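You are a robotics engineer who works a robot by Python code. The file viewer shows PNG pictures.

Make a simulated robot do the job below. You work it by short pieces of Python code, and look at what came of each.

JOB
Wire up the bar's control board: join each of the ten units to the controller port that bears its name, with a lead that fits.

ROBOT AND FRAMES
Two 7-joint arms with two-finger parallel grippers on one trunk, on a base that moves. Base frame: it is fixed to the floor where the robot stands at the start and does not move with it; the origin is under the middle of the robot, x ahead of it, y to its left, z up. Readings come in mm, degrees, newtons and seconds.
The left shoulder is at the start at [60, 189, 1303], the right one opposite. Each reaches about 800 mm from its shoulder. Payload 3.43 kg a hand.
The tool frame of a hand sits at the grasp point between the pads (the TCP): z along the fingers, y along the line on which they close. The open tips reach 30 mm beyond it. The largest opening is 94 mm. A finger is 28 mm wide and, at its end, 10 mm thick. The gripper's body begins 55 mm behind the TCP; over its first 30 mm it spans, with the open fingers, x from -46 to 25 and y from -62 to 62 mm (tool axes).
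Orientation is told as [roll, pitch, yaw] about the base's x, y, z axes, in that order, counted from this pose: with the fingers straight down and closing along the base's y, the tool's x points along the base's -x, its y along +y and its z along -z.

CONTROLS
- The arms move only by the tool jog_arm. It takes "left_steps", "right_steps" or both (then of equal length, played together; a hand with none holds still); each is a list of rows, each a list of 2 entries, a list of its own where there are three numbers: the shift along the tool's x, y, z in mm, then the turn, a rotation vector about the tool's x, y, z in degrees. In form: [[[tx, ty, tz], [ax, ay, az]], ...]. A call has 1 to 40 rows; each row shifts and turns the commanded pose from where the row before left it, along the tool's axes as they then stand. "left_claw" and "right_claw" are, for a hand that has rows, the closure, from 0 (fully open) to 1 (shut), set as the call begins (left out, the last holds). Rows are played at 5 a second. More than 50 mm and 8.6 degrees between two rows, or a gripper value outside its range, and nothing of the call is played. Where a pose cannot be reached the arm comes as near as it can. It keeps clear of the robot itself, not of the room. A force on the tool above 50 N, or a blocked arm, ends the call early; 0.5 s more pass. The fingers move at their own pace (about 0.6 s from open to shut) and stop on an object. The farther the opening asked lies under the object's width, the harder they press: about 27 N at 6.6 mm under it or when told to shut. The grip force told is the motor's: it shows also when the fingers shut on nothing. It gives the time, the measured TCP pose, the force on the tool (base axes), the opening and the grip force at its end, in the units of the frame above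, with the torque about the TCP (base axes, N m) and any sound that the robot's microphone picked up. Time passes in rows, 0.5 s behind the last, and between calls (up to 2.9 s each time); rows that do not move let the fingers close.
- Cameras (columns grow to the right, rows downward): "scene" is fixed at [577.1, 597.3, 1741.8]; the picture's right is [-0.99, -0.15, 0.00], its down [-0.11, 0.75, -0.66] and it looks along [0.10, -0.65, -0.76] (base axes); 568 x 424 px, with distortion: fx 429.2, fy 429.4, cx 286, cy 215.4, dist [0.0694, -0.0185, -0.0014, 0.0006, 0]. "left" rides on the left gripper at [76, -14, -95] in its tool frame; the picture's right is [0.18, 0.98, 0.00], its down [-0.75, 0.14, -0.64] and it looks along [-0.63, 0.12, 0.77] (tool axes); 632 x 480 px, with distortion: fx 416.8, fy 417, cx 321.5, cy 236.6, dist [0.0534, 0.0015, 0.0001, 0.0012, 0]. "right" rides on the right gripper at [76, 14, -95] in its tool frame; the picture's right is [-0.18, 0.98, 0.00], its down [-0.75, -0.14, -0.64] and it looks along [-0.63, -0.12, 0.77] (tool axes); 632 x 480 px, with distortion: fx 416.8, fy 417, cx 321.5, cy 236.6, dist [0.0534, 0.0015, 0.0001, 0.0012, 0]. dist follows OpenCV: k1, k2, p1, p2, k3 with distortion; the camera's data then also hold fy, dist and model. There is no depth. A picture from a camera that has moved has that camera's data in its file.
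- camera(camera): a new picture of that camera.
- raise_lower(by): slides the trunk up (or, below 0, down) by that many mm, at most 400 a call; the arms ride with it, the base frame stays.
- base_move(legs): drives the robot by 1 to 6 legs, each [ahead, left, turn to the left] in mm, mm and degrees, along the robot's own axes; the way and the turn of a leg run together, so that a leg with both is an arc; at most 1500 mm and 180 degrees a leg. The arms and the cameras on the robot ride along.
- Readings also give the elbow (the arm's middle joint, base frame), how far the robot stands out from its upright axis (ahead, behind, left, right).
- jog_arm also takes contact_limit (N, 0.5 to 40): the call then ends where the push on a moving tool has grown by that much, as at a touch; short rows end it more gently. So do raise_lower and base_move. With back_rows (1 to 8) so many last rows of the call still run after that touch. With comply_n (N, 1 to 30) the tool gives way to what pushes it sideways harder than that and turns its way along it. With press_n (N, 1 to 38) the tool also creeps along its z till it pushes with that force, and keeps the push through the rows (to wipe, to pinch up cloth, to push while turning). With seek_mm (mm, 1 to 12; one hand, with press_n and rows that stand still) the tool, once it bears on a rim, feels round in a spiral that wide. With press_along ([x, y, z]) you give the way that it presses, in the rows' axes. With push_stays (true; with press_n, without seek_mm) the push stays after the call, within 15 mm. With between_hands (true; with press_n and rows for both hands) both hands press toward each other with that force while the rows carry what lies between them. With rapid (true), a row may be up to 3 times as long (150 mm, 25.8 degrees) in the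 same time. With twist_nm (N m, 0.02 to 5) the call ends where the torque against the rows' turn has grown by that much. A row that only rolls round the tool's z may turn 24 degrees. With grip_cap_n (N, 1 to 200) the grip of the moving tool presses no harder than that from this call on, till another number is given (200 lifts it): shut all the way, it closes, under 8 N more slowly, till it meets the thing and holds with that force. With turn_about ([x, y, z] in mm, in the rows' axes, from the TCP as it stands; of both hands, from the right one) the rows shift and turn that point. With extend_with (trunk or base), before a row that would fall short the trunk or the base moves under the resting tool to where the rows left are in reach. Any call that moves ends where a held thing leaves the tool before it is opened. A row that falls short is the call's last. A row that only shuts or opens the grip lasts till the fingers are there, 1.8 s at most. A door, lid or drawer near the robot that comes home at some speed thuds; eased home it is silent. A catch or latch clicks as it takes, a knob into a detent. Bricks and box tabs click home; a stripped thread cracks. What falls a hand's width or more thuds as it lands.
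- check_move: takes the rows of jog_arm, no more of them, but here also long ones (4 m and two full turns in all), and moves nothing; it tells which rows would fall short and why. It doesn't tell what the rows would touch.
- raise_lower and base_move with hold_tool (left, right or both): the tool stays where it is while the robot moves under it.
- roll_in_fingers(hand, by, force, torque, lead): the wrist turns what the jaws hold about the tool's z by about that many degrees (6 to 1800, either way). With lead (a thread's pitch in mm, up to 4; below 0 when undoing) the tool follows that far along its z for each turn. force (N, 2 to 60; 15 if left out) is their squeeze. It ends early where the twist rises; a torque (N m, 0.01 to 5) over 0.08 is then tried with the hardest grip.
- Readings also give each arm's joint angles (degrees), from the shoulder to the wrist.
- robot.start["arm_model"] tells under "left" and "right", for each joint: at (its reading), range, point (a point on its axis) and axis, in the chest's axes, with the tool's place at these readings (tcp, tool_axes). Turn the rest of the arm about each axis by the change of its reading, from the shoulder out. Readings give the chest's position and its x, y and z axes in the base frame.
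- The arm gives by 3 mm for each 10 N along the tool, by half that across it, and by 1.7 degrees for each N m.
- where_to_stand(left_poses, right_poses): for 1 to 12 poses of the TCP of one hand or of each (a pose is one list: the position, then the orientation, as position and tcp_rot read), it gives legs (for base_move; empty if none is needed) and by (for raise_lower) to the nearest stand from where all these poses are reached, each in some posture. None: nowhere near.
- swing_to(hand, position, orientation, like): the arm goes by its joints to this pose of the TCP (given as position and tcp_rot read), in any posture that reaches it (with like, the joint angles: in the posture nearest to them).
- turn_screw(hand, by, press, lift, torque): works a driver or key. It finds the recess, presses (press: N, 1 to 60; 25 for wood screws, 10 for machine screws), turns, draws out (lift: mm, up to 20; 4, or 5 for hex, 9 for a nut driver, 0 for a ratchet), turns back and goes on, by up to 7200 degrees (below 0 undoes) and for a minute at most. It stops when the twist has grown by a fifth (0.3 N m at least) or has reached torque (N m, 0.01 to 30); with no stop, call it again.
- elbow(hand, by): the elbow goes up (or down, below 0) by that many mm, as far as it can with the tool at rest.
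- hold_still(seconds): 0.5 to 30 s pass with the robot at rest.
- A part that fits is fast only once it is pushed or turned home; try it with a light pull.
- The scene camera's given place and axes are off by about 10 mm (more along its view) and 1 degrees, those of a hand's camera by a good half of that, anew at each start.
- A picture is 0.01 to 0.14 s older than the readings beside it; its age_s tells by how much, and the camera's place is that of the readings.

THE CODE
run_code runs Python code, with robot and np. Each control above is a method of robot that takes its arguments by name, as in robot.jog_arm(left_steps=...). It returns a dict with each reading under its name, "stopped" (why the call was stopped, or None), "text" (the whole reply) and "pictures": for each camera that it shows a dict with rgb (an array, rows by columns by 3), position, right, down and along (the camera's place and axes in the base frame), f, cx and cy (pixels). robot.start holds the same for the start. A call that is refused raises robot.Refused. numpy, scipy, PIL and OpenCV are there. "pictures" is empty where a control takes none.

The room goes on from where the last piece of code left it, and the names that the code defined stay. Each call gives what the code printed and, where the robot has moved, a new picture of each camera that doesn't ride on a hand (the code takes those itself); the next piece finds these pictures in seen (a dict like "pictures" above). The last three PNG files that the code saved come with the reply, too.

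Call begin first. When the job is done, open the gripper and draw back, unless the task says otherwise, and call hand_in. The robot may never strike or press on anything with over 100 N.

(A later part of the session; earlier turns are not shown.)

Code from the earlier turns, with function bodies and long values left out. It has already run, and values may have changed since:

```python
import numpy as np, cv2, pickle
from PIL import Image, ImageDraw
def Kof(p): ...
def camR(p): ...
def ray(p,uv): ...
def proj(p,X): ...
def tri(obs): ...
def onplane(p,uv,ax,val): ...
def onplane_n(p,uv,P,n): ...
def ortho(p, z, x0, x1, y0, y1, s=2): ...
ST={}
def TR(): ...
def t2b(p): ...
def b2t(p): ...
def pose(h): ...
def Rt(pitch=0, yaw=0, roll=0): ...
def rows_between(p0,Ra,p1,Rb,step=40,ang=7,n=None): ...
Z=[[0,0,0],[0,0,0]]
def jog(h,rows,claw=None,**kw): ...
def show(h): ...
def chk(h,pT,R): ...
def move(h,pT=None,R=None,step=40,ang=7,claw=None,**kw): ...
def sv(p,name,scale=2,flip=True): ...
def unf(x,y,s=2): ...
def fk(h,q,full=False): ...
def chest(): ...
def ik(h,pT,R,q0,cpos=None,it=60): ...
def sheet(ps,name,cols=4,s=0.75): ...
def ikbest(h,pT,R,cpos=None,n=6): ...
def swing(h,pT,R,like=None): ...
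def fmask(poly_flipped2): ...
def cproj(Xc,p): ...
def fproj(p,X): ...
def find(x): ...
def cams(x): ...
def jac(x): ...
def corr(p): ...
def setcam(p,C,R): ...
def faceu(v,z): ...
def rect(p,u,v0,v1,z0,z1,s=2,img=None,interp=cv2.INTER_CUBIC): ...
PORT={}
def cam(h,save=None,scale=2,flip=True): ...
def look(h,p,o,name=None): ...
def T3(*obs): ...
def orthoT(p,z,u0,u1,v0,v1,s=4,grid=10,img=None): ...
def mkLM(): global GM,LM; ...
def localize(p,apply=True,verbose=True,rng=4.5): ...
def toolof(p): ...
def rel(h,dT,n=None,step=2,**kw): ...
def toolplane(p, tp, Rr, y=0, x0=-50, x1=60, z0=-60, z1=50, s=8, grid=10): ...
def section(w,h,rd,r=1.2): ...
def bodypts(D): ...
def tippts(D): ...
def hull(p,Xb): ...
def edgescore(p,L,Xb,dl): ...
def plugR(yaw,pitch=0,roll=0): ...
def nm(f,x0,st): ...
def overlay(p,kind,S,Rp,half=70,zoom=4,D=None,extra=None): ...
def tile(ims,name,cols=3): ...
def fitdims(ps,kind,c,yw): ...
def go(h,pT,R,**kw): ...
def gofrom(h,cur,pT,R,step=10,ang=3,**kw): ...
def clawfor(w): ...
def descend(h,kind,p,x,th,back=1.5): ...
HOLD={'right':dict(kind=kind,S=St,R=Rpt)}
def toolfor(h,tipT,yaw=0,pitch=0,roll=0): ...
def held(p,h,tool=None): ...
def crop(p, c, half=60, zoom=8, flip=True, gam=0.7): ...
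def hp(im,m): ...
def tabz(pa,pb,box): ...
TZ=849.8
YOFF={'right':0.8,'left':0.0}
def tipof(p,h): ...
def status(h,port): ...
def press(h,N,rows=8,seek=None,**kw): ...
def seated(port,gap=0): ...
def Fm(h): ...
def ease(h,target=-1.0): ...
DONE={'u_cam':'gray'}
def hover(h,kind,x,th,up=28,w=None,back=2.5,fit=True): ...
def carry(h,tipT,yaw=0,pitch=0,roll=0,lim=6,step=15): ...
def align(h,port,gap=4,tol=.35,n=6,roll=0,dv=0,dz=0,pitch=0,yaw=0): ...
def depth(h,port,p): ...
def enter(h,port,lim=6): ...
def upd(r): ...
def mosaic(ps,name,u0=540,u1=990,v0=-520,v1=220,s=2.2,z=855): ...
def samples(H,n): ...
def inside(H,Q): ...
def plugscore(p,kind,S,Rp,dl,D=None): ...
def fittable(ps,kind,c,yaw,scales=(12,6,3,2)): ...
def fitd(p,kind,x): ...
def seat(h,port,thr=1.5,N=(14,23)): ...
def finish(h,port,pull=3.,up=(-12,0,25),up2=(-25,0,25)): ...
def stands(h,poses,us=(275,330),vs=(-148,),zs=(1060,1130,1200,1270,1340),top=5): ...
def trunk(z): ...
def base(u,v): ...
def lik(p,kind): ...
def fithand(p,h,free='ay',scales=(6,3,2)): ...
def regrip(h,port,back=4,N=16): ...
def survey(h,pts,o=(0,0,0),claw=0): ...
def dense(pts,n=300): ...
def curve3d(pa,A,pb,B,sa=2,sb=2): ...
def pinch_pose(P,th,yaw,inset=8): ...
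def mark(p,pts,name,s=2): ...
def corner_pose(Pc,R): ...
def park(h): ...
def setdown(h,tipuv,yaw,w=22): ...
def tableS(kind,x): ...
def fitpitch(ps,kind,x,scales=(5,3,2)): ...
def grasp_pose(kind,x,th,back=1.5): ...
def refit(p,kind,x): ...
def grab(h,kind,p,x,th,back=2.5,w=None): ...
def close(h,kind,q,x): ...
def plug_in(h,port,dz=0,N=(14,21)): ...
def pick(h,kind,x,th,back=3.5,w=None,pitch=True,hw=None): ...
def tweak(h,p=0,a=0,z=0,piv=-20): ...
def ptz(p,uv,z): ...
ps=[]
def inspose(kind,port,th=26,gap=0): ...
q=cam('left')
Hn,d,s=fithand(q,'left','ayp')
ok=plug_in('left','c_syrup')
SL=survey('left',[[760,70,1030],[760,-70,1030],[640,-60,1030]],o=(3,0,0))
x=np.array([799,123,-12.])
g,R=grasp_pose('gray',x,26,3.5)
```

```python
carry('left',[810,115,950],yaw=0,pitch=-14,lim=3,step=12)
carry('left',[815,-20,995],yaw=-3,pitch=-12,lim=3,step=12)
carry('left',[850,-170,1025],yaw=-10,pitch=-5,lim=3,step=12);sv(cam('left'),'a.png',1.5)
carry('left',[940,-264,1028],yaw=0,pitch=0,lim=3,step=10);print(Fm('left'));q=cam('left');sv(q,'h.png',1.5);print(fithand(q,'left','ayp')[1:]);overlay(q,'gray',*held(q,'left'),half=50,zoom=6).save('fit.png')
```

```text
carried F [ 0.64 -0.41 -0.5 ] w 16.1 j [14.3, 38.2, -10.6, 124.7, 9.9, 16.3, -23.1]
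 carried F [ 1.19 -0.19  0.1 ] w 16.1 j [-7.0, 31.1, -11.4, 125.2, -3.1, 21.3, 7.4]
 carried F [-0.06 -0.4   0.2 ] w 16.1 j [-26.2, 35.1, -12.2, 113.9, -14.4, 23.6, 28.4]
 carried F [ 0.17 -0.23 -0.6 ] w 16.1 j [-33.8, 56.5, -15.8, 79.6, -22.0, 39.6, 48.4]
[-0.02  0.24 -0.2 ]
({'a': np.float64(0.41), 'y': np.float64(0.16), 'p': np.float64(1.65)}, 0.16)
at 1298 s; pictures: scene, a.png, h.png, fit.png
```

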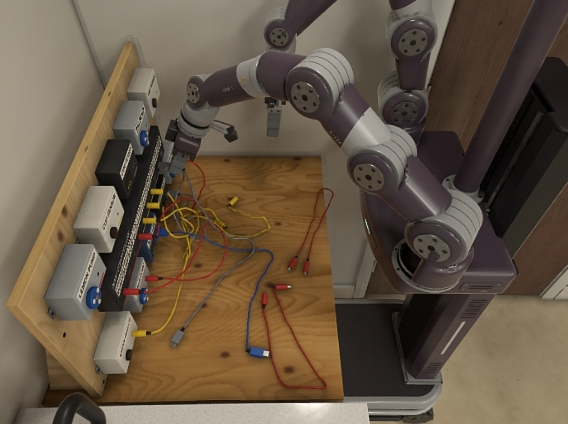

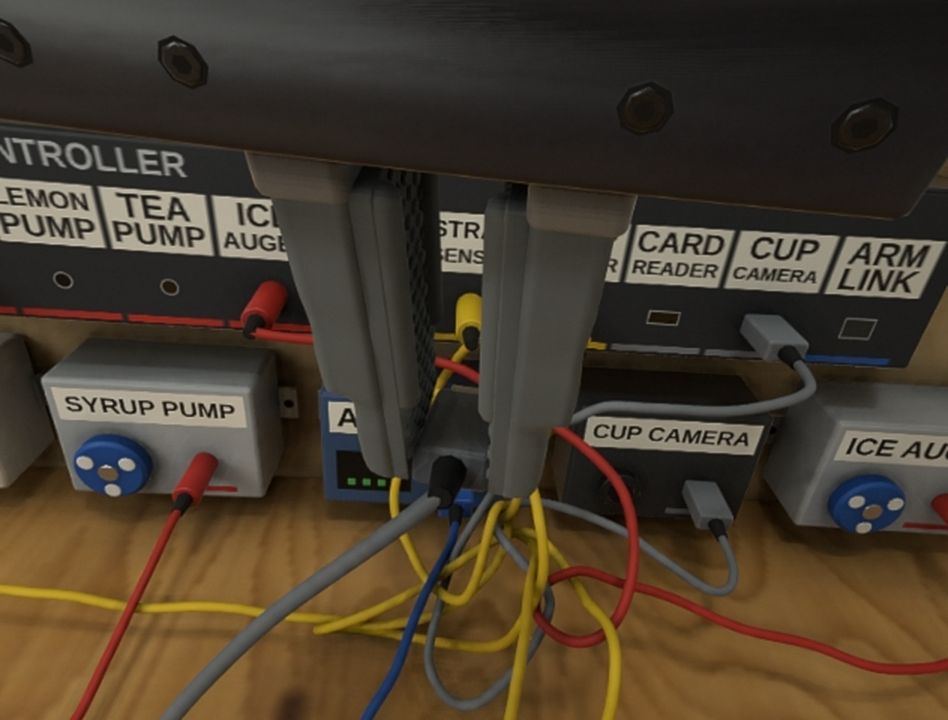

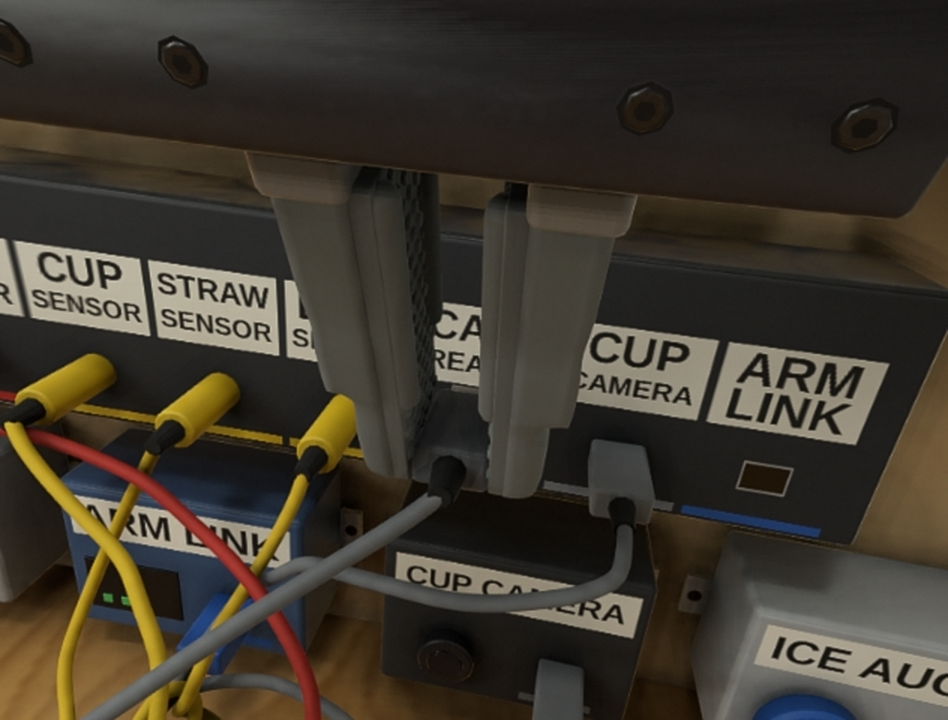

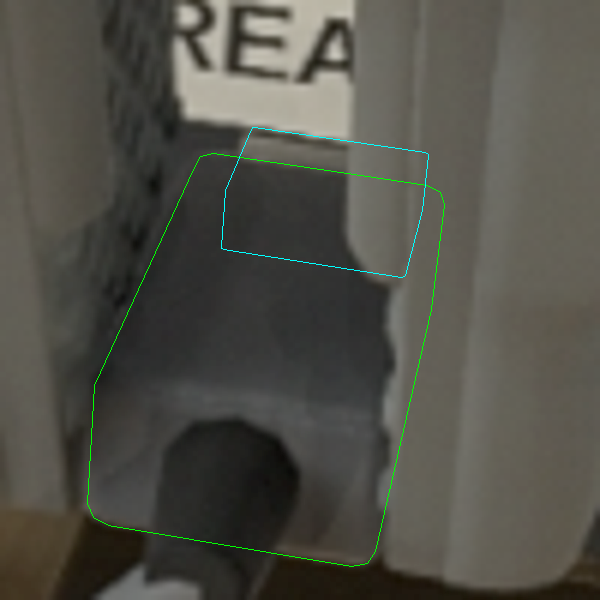

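```python
import inspect
show('left'); show('right'); print(HOLD, DONE)
```

```text
left T [ 904.46 -265.76 1052.4 ] rpyT [ -0.4 -25.9   0. ] F [-0.66 -0.3  -0.8 ] w 16.1 g 27.4 j [-33.8, 56.4, -15.8, 79.7, -22.0, 39.5, 48.5] t 1297.8
right T [ 682.13 -387.18 1102.6 ] rpyT [-0.4 -4.7  0.3] F [-0.57 -0.42  0.6 ] w 94.1 g 0.1 j [5.7, 6.8, -3.2, 131.0, 0.1, 40.6, -6.1] t 1297.8
{'right': {'kind': 'yel', 'S': array([-15.43,   0.71,  36.5 ]), 'R': array([[-0.9 , -0.  , -0.44],
       [-0.01,  1.  ,  0.01],
       [ 0.44,  0.01, -0.9 ]])}, 'left': {'kind': 'gray', 'S': array([-12.69,   2.7 ,  36.76]), 'R': array([[-0.9 , -0.  , -0.44],
       [ 0.  ,  1.  ,  0.  ],
       [ 0.44, -0.  , -0.9 ]])}} {'u_cam': 'gray', 'c_cam': 'gray', 'u_ice': 'red', 'u_straw': 'yel', 'u_arm': 'blue', 'c_straw': 'yel', 'u_syrup': 'red', 'c_ice': 'red', 'c_drip': 'yel', 'c_cupS': 'yel', 'c_syrup': 'red'}
at 1298 s; pictures: none, as the robot has not moved
```

```python
carry('left',[955,-264,996],lim=3,step=5)
ok=plug_in('left','c_card');print(ok)
```

```text
carried F [-0.27  0.24  0.3 ] w 16.1 j [-33.4, 60.7, -14.9, 76.1, -23.6, 38.0, 49.5]
 carried F [-0.58  0.19 -0.9 ] w 16.1 j [-33.0, 61.8, -15.1, 74.1, -21.9, 39.2, 48.2]
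 tip err [-9.2  -1.73 -0.15] ypr [ 0.31 -0.32 -0.18] n 82
 tip err [-0.25  0.97  0.87] ypr [ 0.35  0.08 -0.07] n 75
 tip err [-0.72 -0.54  0.49] ypr [ 0.35  0.11 -0.11] n 79
 tip err [-0.91 -0.53  0.54] ypr [ 0.34  0.09 -0.09] n 77
 tip err [-0.72  0.51  0.51] ypr [ 0.33  0.12 -0.12] n 76
 tip err [-0.61  0.59 -0.4 ] ypr [ 0.34  0.11 -0.1 ] n 75
 in hand {'a': np.float64(0.31), 'y': np.float64(0.18), 'p': np.float64(1.19)} 0.24 [-32.4, 62.9, -15.2, 72.1, -21.8, 39.7, 47.3]
 tip-port [ 2.69 -0.27 -0.47] ypr [-0.13  0.36 -0.07] n 67 F [-0.8  -0.58  3.3 ] w 16.1
 press 14 []
 tip-port [ 7.02 -0.1  -0.46] ypr [-0.16 -0.04 -0.03] n 72 F [-8.27  0.2   4.7 ] w 16.1
  [sound] 1310.5 heard: snap
 press 21 ['heard: snap']
 tip-port [ 8.96 -0.23 -0.5 ] ypr [-0.15 -0.88  0.16] n 76 F [-21.09   1.72   5.4 ] w 16.1
 torque [-0.02, 0.43, 0.01]
True
at 1310 s; pictures: scene, h.png, seat.png
```

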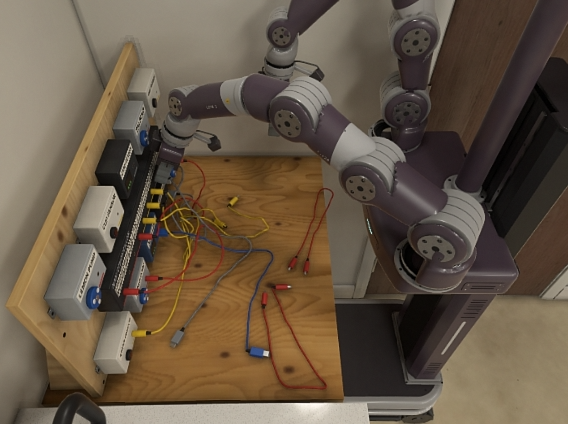

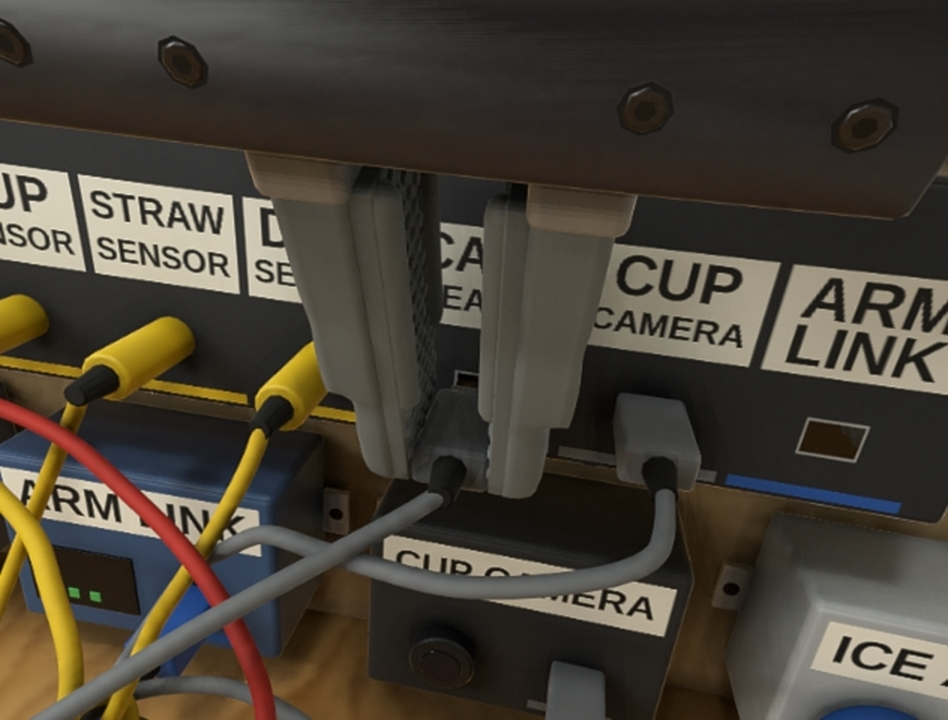

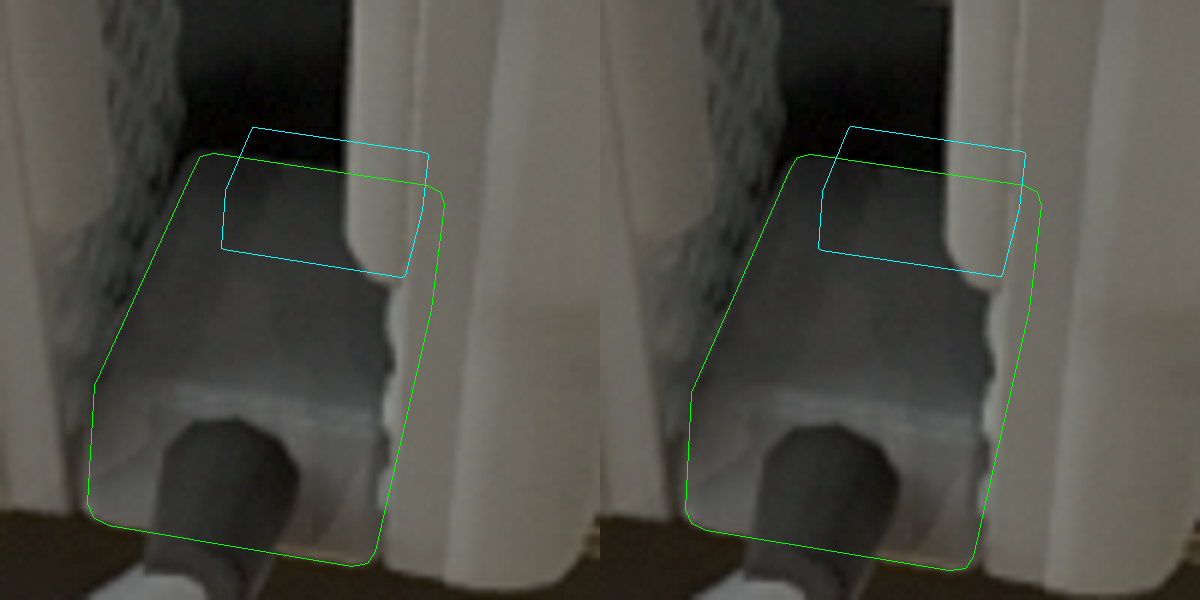

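```python
p=finish('left','c_card')
```

```text
tip-port [ 8.92 -0.15 -0.42] ypr [-0.32  0.17  0.1 ] n 73 F [-0.   -1.92  2.  ] w 16.1
 tip-port [ 8.9  -0.13 -0.41] ypr [-0.34  0.35  0.06] n 71 F [ 1.16 -2.92  2.5 ] w 16.1
 tip-port [ 8.89 -0.11 -0.45] ypr [-0.19  0.05  0.22] n 70 F [-5.69 -0.11  3.8 ] w 16.1
at 1326 s; pictures: scene, h.png, fit.png
```

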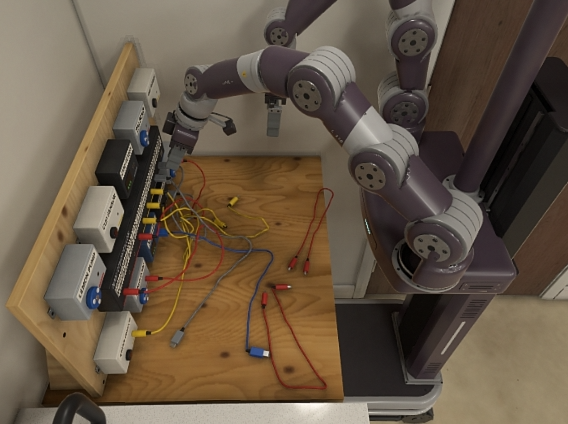

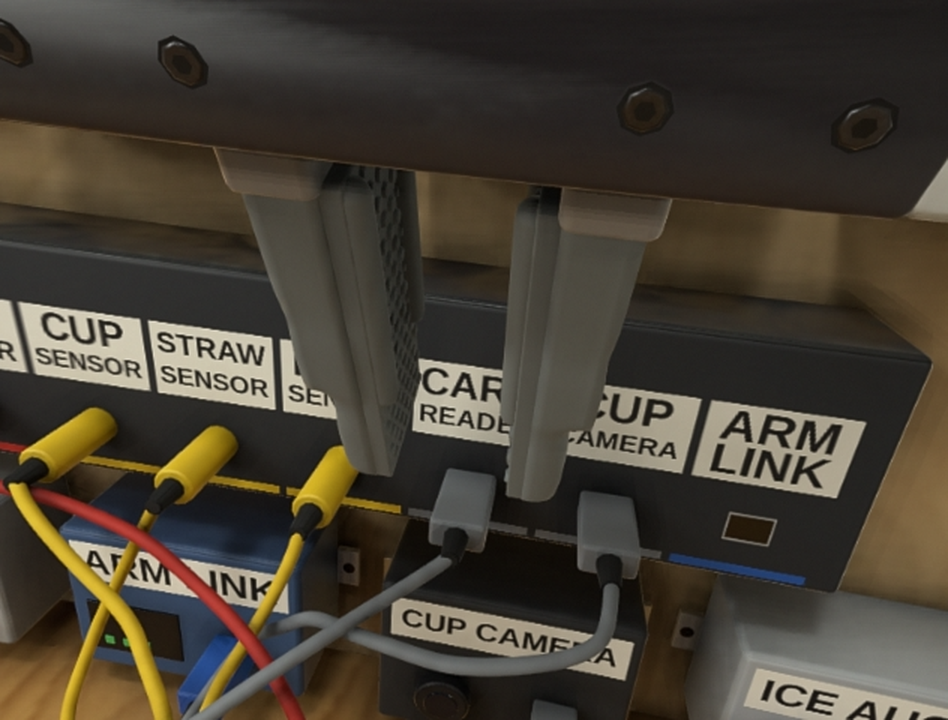

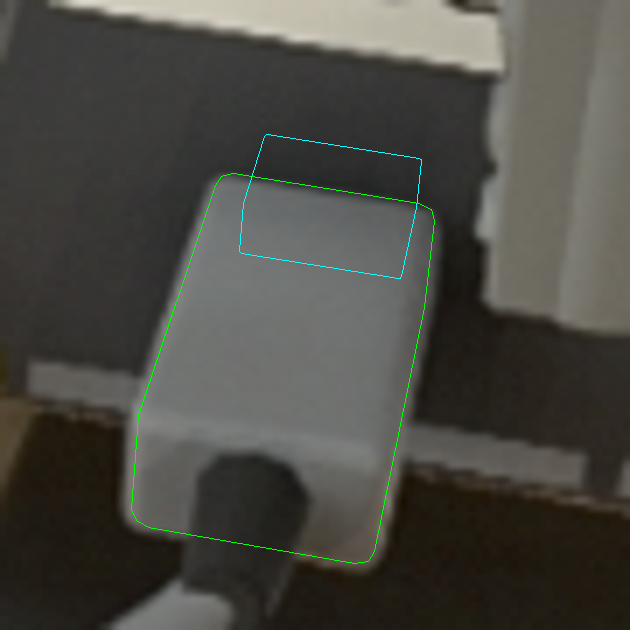

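```python
go('left',[830,-250,1100],Rt(5))
ps=survey('left',[[790,-250,1100],[790,-60,1100],[790,90,1100],[680,60,1100],[680,-100,1100]],(0,0,0))
mosaic([ps[3],ps[4],ps[2],ps[0],ps[1]],'o.png',560,990,-480,220,2.0)
sv(ps[0],'a.png',1.6);sv(ps[1],'b.png',1.6)
```

```text
Traceback (most recent call last):
  File "code185", line 1, in <module>
    go('left',[830,-250,1100],Rt(5))
    ~~^^^^^^^^^^^^^^^^^^^^^^^^^^^^^^
  File "code25", line 5, in go
    if 'every row' not in t: raise RuntimeError(t)
                             ^^^^^^^^^^^^^^^^^^^^^
RuntimeError: left hand would fall short: row 3, 4 (row 3: joint 6 at its end (1 is at the shoulder); short by 11.0 mm and 3.0 degrees; the last pose is in reach with the trunk moved by 100.0 mm; with extend_with the robot looks for a place from which the rows are in reach)
at 1326 s; pictures: scene
```

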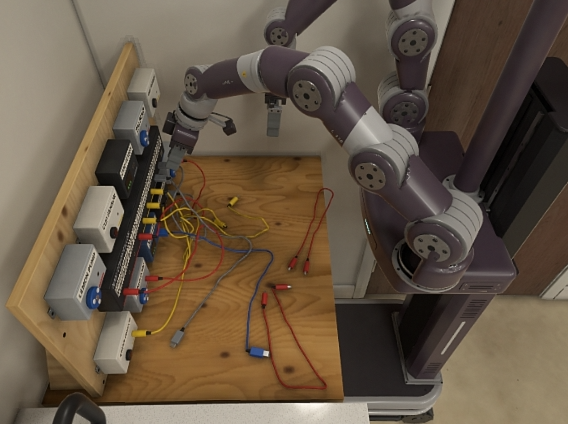

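```python
rel('left',[-40,0,0],step=20)
trunk(1230)
go('left',[800,-220,1090],Rt(8))
ps=survey('left',[[790,-220,1080],[790,-60,1080],[790,90,1080],[680,60,1080],[680,-100,1080]],(4,0,0))
mosaic([ps[3],ps[4],ps[2],ps[0],ps[1]],'o.png',560,990,-480,220,2.0)
sv(ps[0],'a.png',1.6);sv(ps[1],'b.png',1.6)
```

```text
at 1338 s; pictures: scene, o.png, a.png, b.png
```

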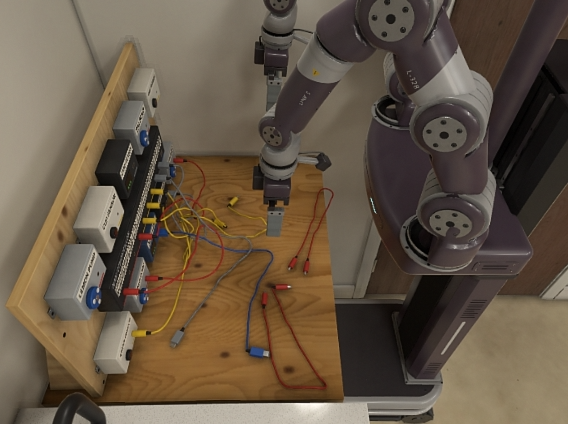

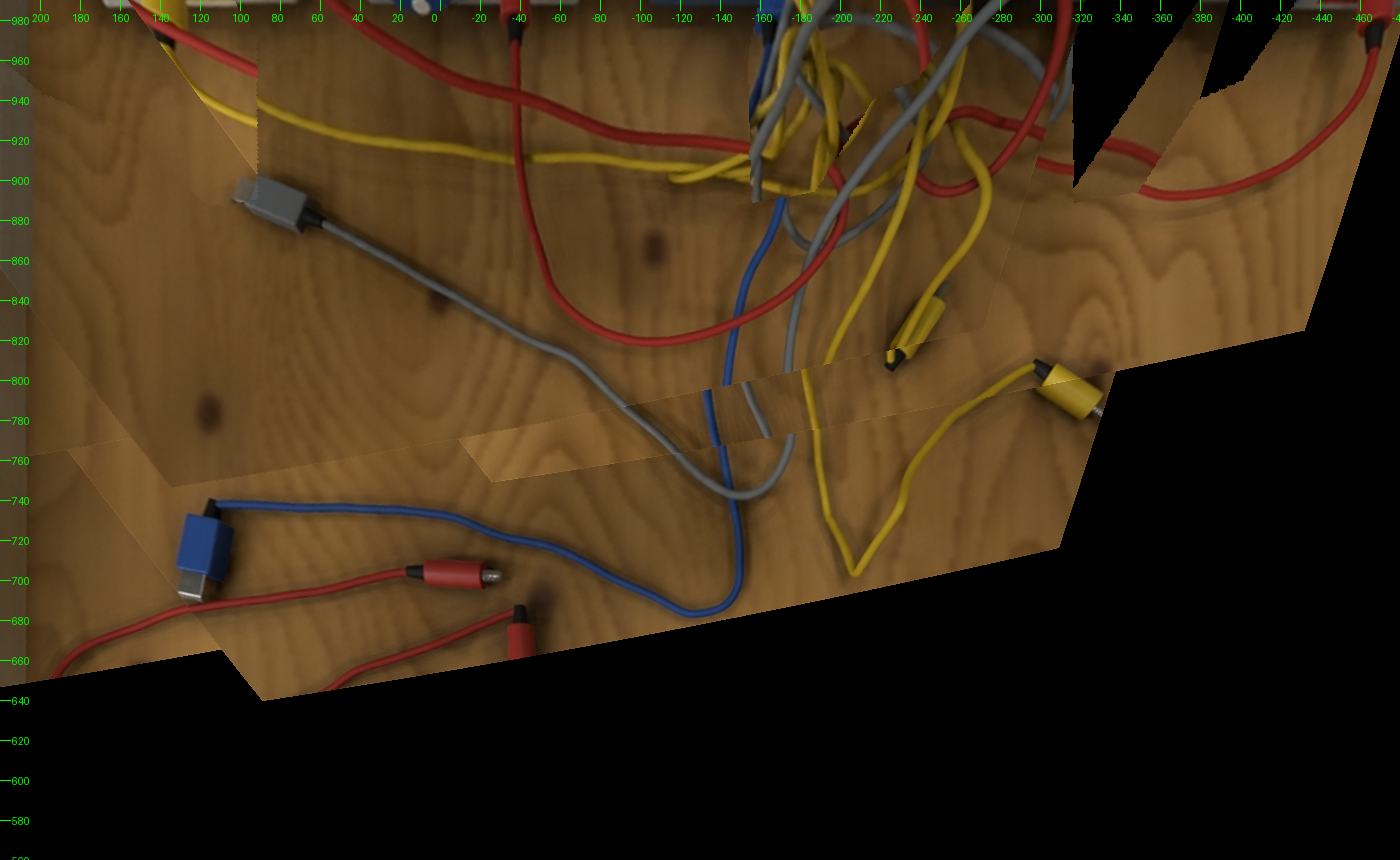

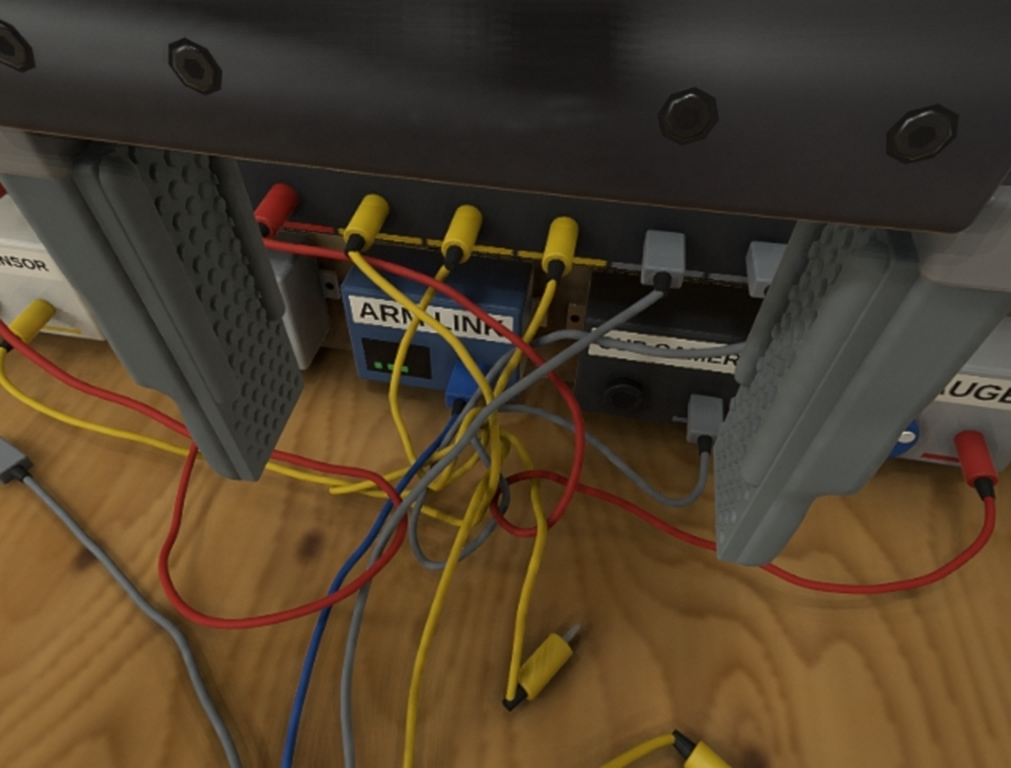

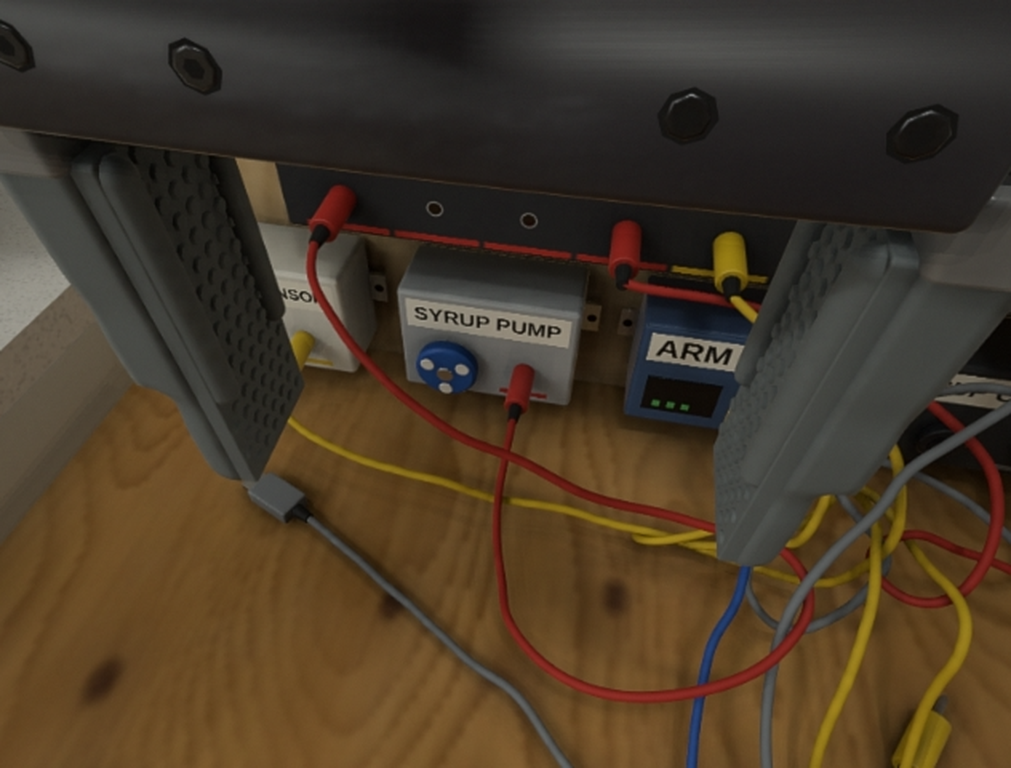

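```python
import linecache
ks=sorted([k for k in linecache.cache if k.startswith('code')],key=lambda k:int(k[4:]))
def tablepinch(h,uv,yaw,th=3,w=20):
    R=Rt(th,yaw);g=corner_pose([uv[0],uv[1],TZ],R)+b2t(R@[14,-YOFF[h],0])*[1,1,0]
    go(h,g+[0,0,75],R,claw=clawfor(w));go(h,g+[0,0,18],R,step=12,contact_limit=4);jog(h,[Z]);p=cam(h);sv(p,'a.png',1.5)
    p0,Ra=pose(h);dn=lambda s:[(Ra.T@[0,0,-s]).tolist(),[0,0,0]]
    r=upd(robot.jog_arm(**{h+'_steps':[dn(2)]*5+[dn(.9)]*16},contact_limit=3))
    q=cam(h);print('touch',bool(r['stopped']),b2t(toolof(q)[0]),g,ST[h+'_joint angles']);sv(q,'h.png',1.5);return q
R=Rt(3,48);print(chk('left',[842,-3,955],R))
q=tablepinch('left',(842,-4),48,3,22)
```

```text
every row is in reach
touch True [846.86  -7.53 880.45] [842.96  -6.97 880.49] [-4.6, 64.4, 6.6, 83.5, -6.8, 23.7, 59.5]
at 1346 s; pictures: scene, a.png, h.png
```

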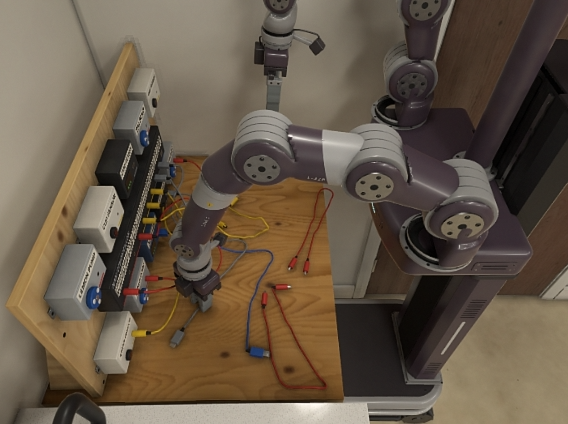

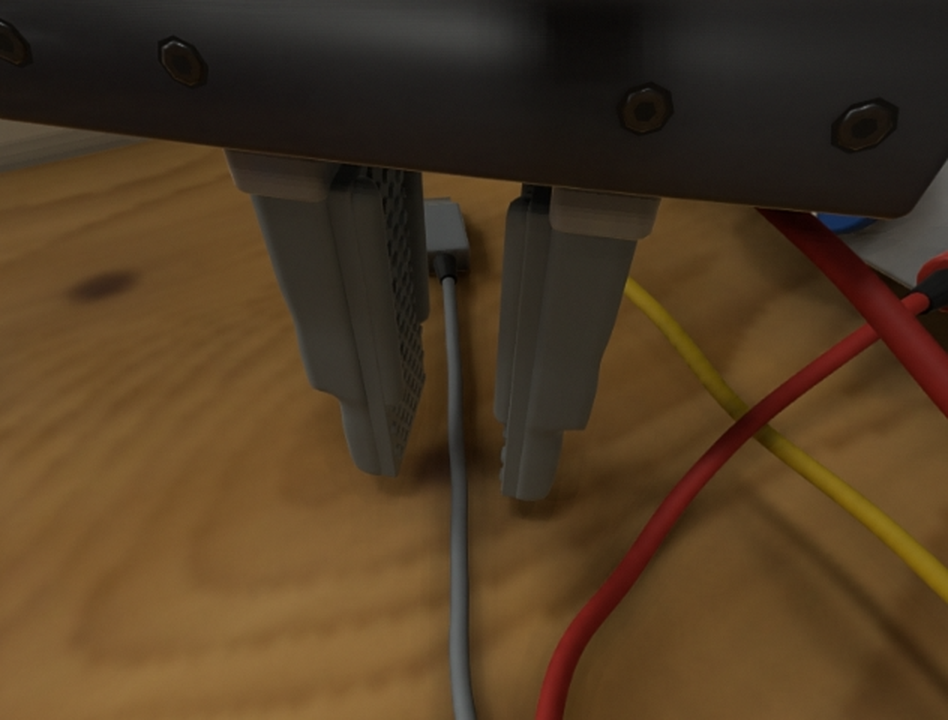

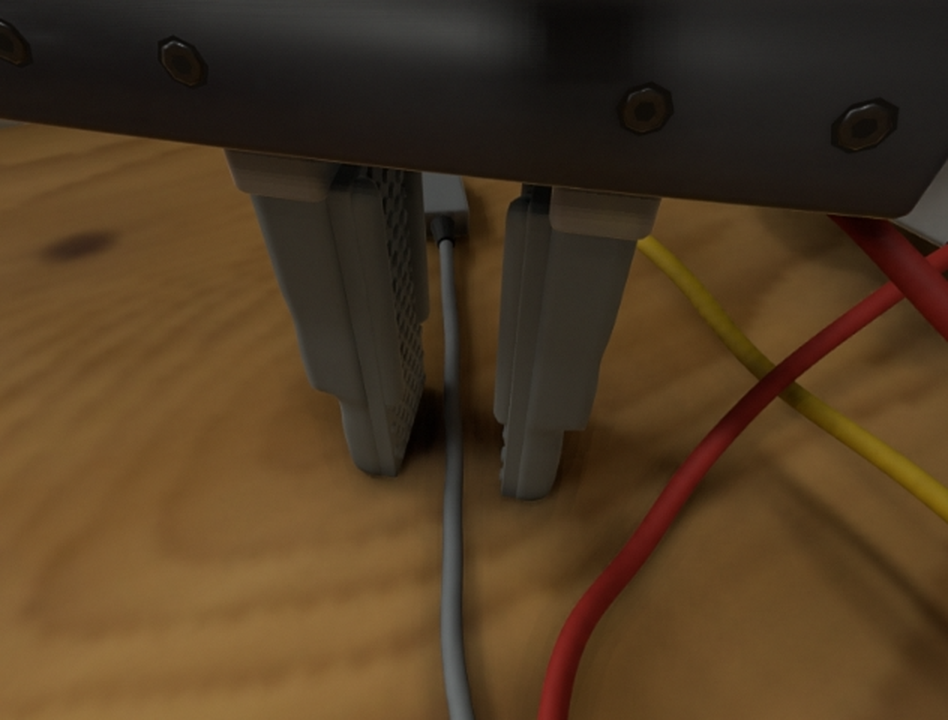

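```python
jog('left',[Z]*4,claw=1);print('w',ST['left_width'])
if ST['left_width']>2:
    rel('left',[0,0,4],step=2)
    go('left',[770,-10,886],Rt(3,25),step=6,ang=3,contact_limit=3)
    rel('left',[0,0,-3],step=1.5,contact_limit=3)
    jog('left',[Z]*3,claw=clawfor(13));rel('left',[0,0,40],step=8)
    go('left',[800,20,1010],Rt(0,20),claw=0);jog('left',[Z]);p=cam('left');sv(p,'h.png',1.5);mosaic([p],'o.png',700,990,-200,200,3)
```

```text
w 3.1
at 1356 s; pictures: scene, h.png, o.png
```

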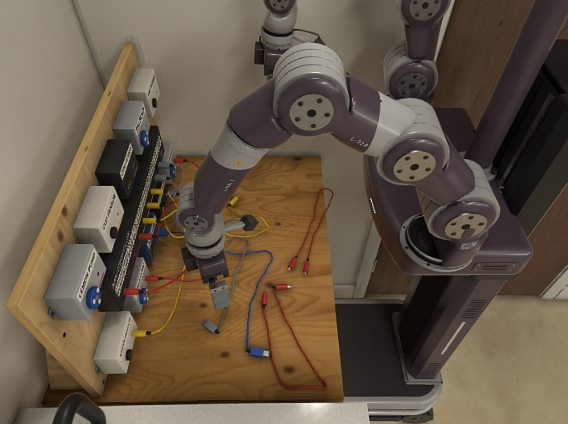

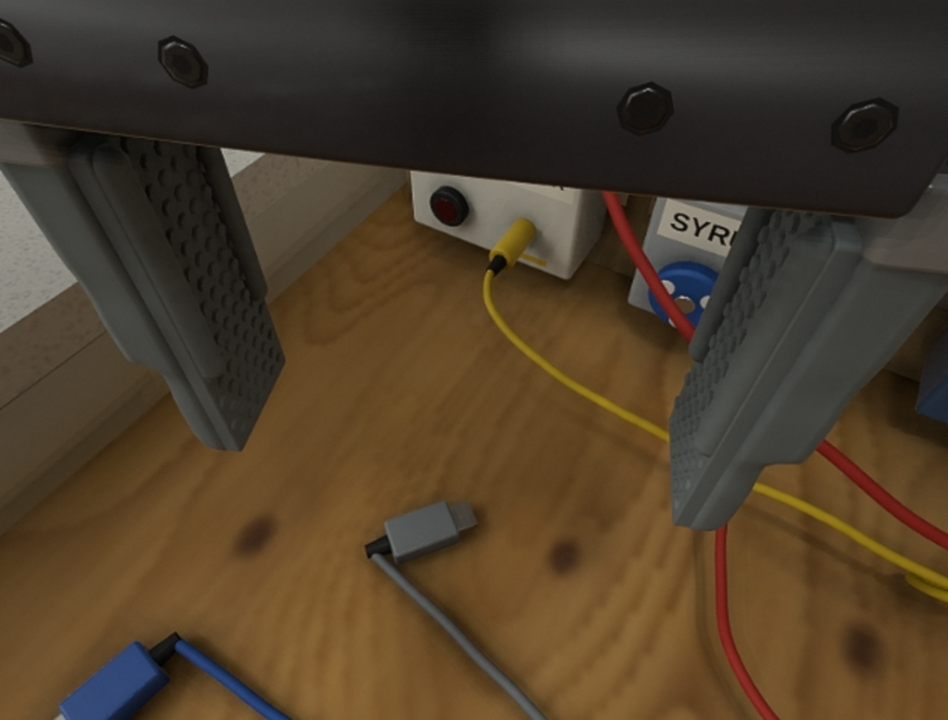

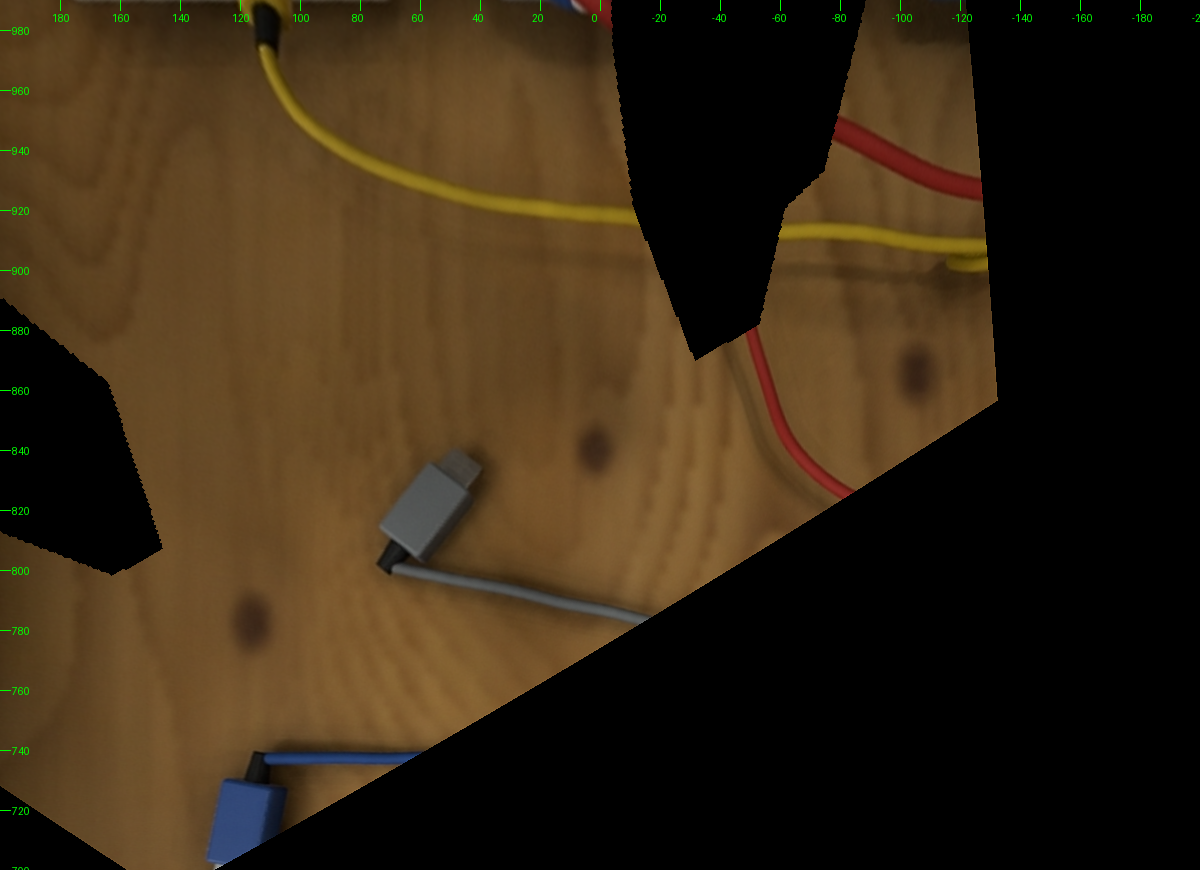

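```python
x,s=fittable([p],'gray',(819,57),-38);print(x,s);Ga=x
print({k:v for k,v in PORT.items() if k.startswith('u_')})
print(b2t(chest()[0]))
for h in ('left','right'):
    print(h);stands(h,[inspose('gray','u_card'),inspose('gray','u_card',gap=40)],us=(327,),vs=(-164,),zs=(1160,1230,1290,1340,1400))
```

```text
[819.39  58.28 -38.31] 0.5312486974722246
{'u_lemon': array([ 971.9 ,   89.96, 1119.83]), 'u_cupS': array([ 971.75,  -42.07, 1119.66]), 'u_card': array([ 971.6 , -173.97, 1119.54]), 'u_tea': array([ 971.45, -305.93, 1119.3 ]), 'u_drip': array([ 971.31, -438.02, 1118.99]), 'u_straw': array([971.01,  90.08, 896.92]), 'u_syrup': array([970.86, -41.88, 896.68]), 'u_arm': array([ 970.71, -173.71,  896.5 ]), 'u_cam': array([ 970.57, -305.6 ,  896.26]), 'u_ice': array([ 970.42, -437.56,  896.02])}
[ 327.53 -164.97 1228.1 ]
left
24 (327, -164, 1400) [-23.  51.  29.  53. -25.  24.  44.] [-25.  34.  59.  39. -25.  26.  46.]
24 (327, -164, 1340) [-23.  47.  20.  63. -22.  28.  40.] [-25.  35.  34.  65. -27.  24.  47.]
22 (327, -164, 1290) [-23.  43.  17.  64. -18.  33.  37.] [-25.  34.  22.  74. -23.  28.  44.]
15 (327, -164, 1230) [-23.  40.  13.  64. -15.  40.  33.] [-25.  30.  18.  74. -19.  35.  38.]
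4 (327, -164, 1160) [-23.  38.   8.  59. -13.  51.  29.] [-25.  28.  13.  70. -15.  46.  33.]
right
26 (327, -164, 1340) [-21.  43.  28.  59. -20.  28.  37.] [-23.  25.  57.  46. -20.  29.  38.]
24 (327, -164, 1400) [-21.  44.  50.  34. -19.  29.  36.] [-23.  33.  60.  41. -24.  24.  43.]
24 (327, -164, 1290) [-21.  42.  18.  66. -18.  31.  34.] [-23.  29.  31.  70. -21.  28.  40.]
16 (327, -164, 1230) [-21.  38.  14.  65. -14.  39.  30.] [-23.  29.  19.  75. -18.  34.  35.]
5 (327, -164, 1160) [-21.  36.   9.  61. -12.  50.  27.] [-23.  27.  13.  72. -14.  44.  31.]
at 1356 s; pictures: none, as the robot has not moved
```

```python
go('left',[780,-20,1090],Rt(15,0));trunk(1280)
g,R=inspose('gray','u_card',gap=60);go('left',g,R,claw=clawfor(60));jog('left',[Z]);p1=cam('left');localize(p1)
g,R=inspose('gray','u_card',gap=22);go('left',g,R,step=10,contact_limit=4);jog('left',[Z]);p2=cam('left');localize(p2)
def portbox(port,w,h): return [PORT[port]+[0,a*w/2,b*h/2] for a,b in((1,1),(1,-1),(-1,-1),(-1,1))]
mark(p1,portbox('u_card',13,5.5),'a.png',1.5);mark(p2,portbox('u_card',13,5.5),'b.png',1.5)
def faceview(p,port,half=20,s=14):
    P=PORT[port];vv,zz=np.meshgrid(P[1]+half-np.arange(2*half*s)/s,P[2]+half-np.arange(2*half*s)/s)
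    X=np.c_[np.full(vv.size,P[0]),vv.ravel(),zz.ravel()]@TR().T;uv=fproj(p,X).astype(np.float32)
    im=cv2.remap(p['rgb'],uv[:,0].reshape(vv.shape),uv[:,1].reshape(vv.shape),cv2.INTER_CUBIC)
    I=Image.fromarray(im);d=ImageDraw.Draw(I);c=half*s
    d.line([(c,0),(c,c-7*s)],fill=(0,255,0));d.line([(c,c+7*s),(c,2*c)],fill=(0,255,0));d.line([(0,c),(c-9*s,c)],fill=(0,255,0));d.line([(c+9*s,c),(2*c,c)],fill=(0,255,0));d.point([(c,c)],fill=(255,0,0))
    return I
tile([faceview(p1,'u_card'),faceview(p2,'u_card')],'fit.png')
```

```text
loc n 207 d [ 1.11 -0.25  0.07 -0.04  0.06 -0.01] res 0.03
loc n 144 d [ 1.61 -0.27 -0.5   0.02  0.03  0.03] res 0.04
at 1363 s; pictures: scene, a.png, b.png, fit.png
```

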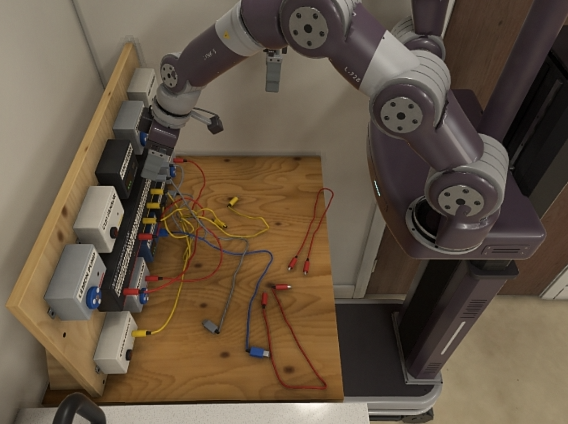

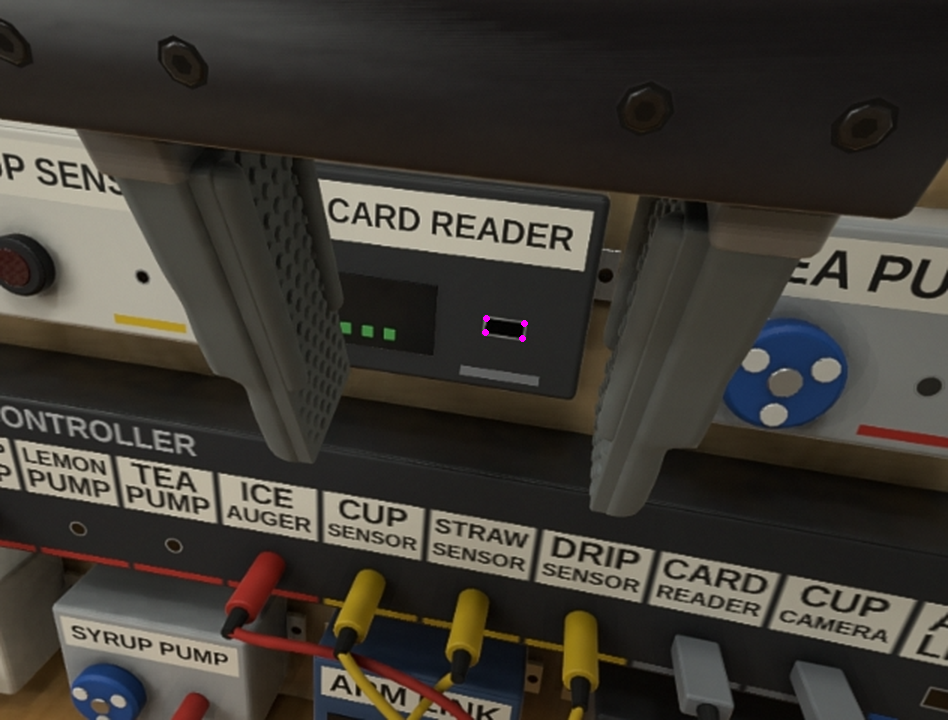

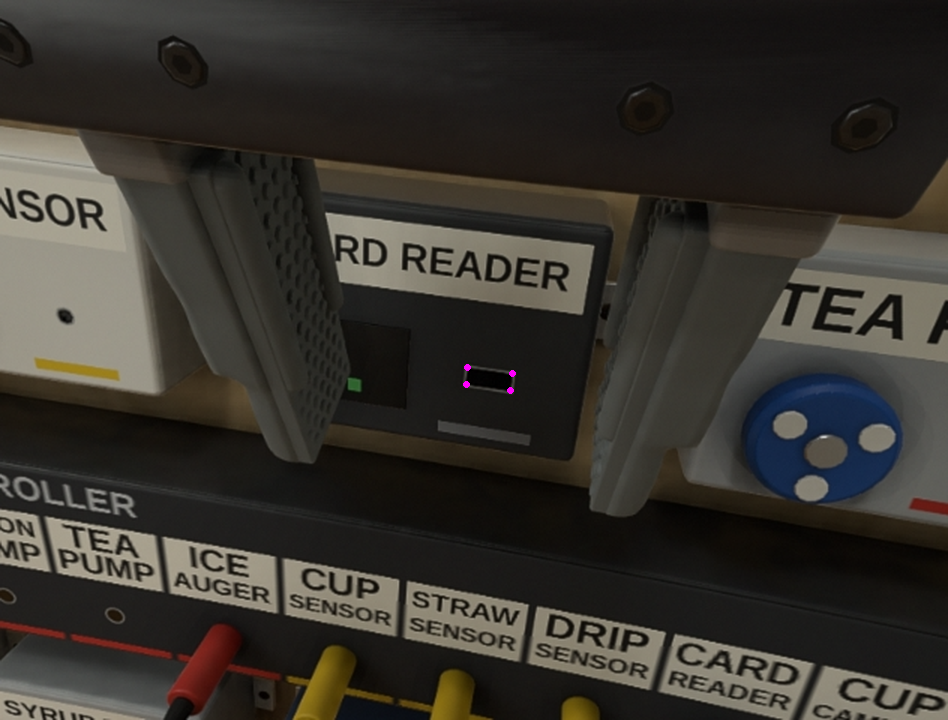

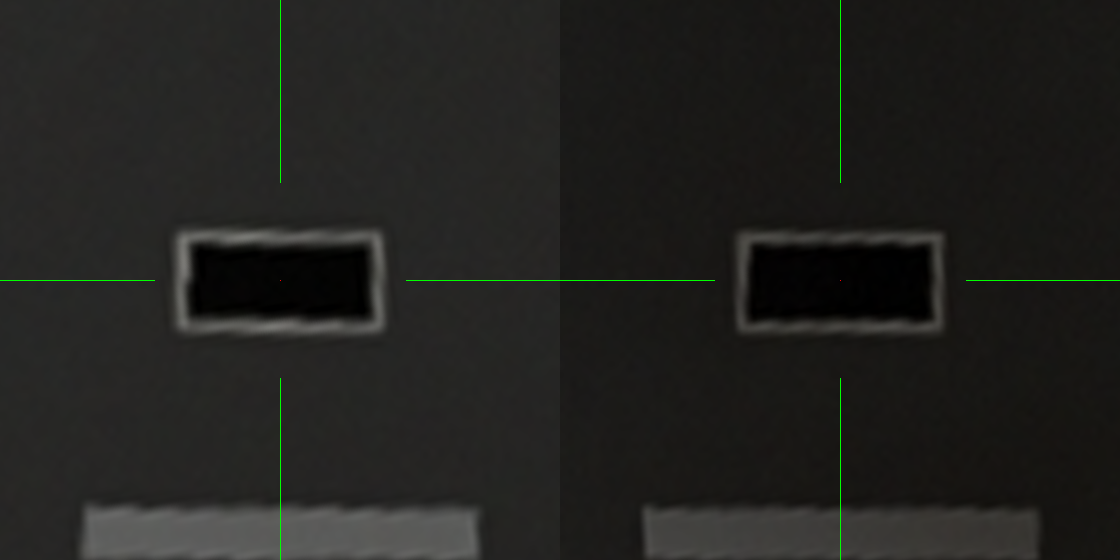

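```python
g,R=grasp_pose('gray',Ga,26,3.5)
stands('left',[(g,R),(g+[0,0,80],R)],us=(327,),vs=(-164,),zs=(1060,1110,1160,1230))
go('left',[800,-60,1130],Rt(20,-10));trunk(1150)
go('left',g+[0,0,80],R,claw=clawfor(30))
p,x=hover('left','gray',Ga,26,back=3.5,w=26)
```

```text
25 (327, -164, 1110) [  16.    9.   67.   71.   52.   27. -100.] [ 16.   9.  41.  91.  46.  30. -93.]
24 (327, -164, 1160) [  16.   17.   68.   67.   62.   24. -111.] [  16.   12.   51.   85.   53.   26. -101.]
20 (327, -164, 1060) [ 16.  11.  47.  88.  50.  27. -98.] [ 16.   7.  33.  95.  39.  35. -84.]
15 (327, -164, 1230) [  16.   26.   80.   48.   65.   23. -114.] [  16.   16.   66.   69.   61.   24. -110.]
fit [820.14  56.84 -38.38] 0.61
at 1370 s; pictures: scene, h.png, fit.png
```

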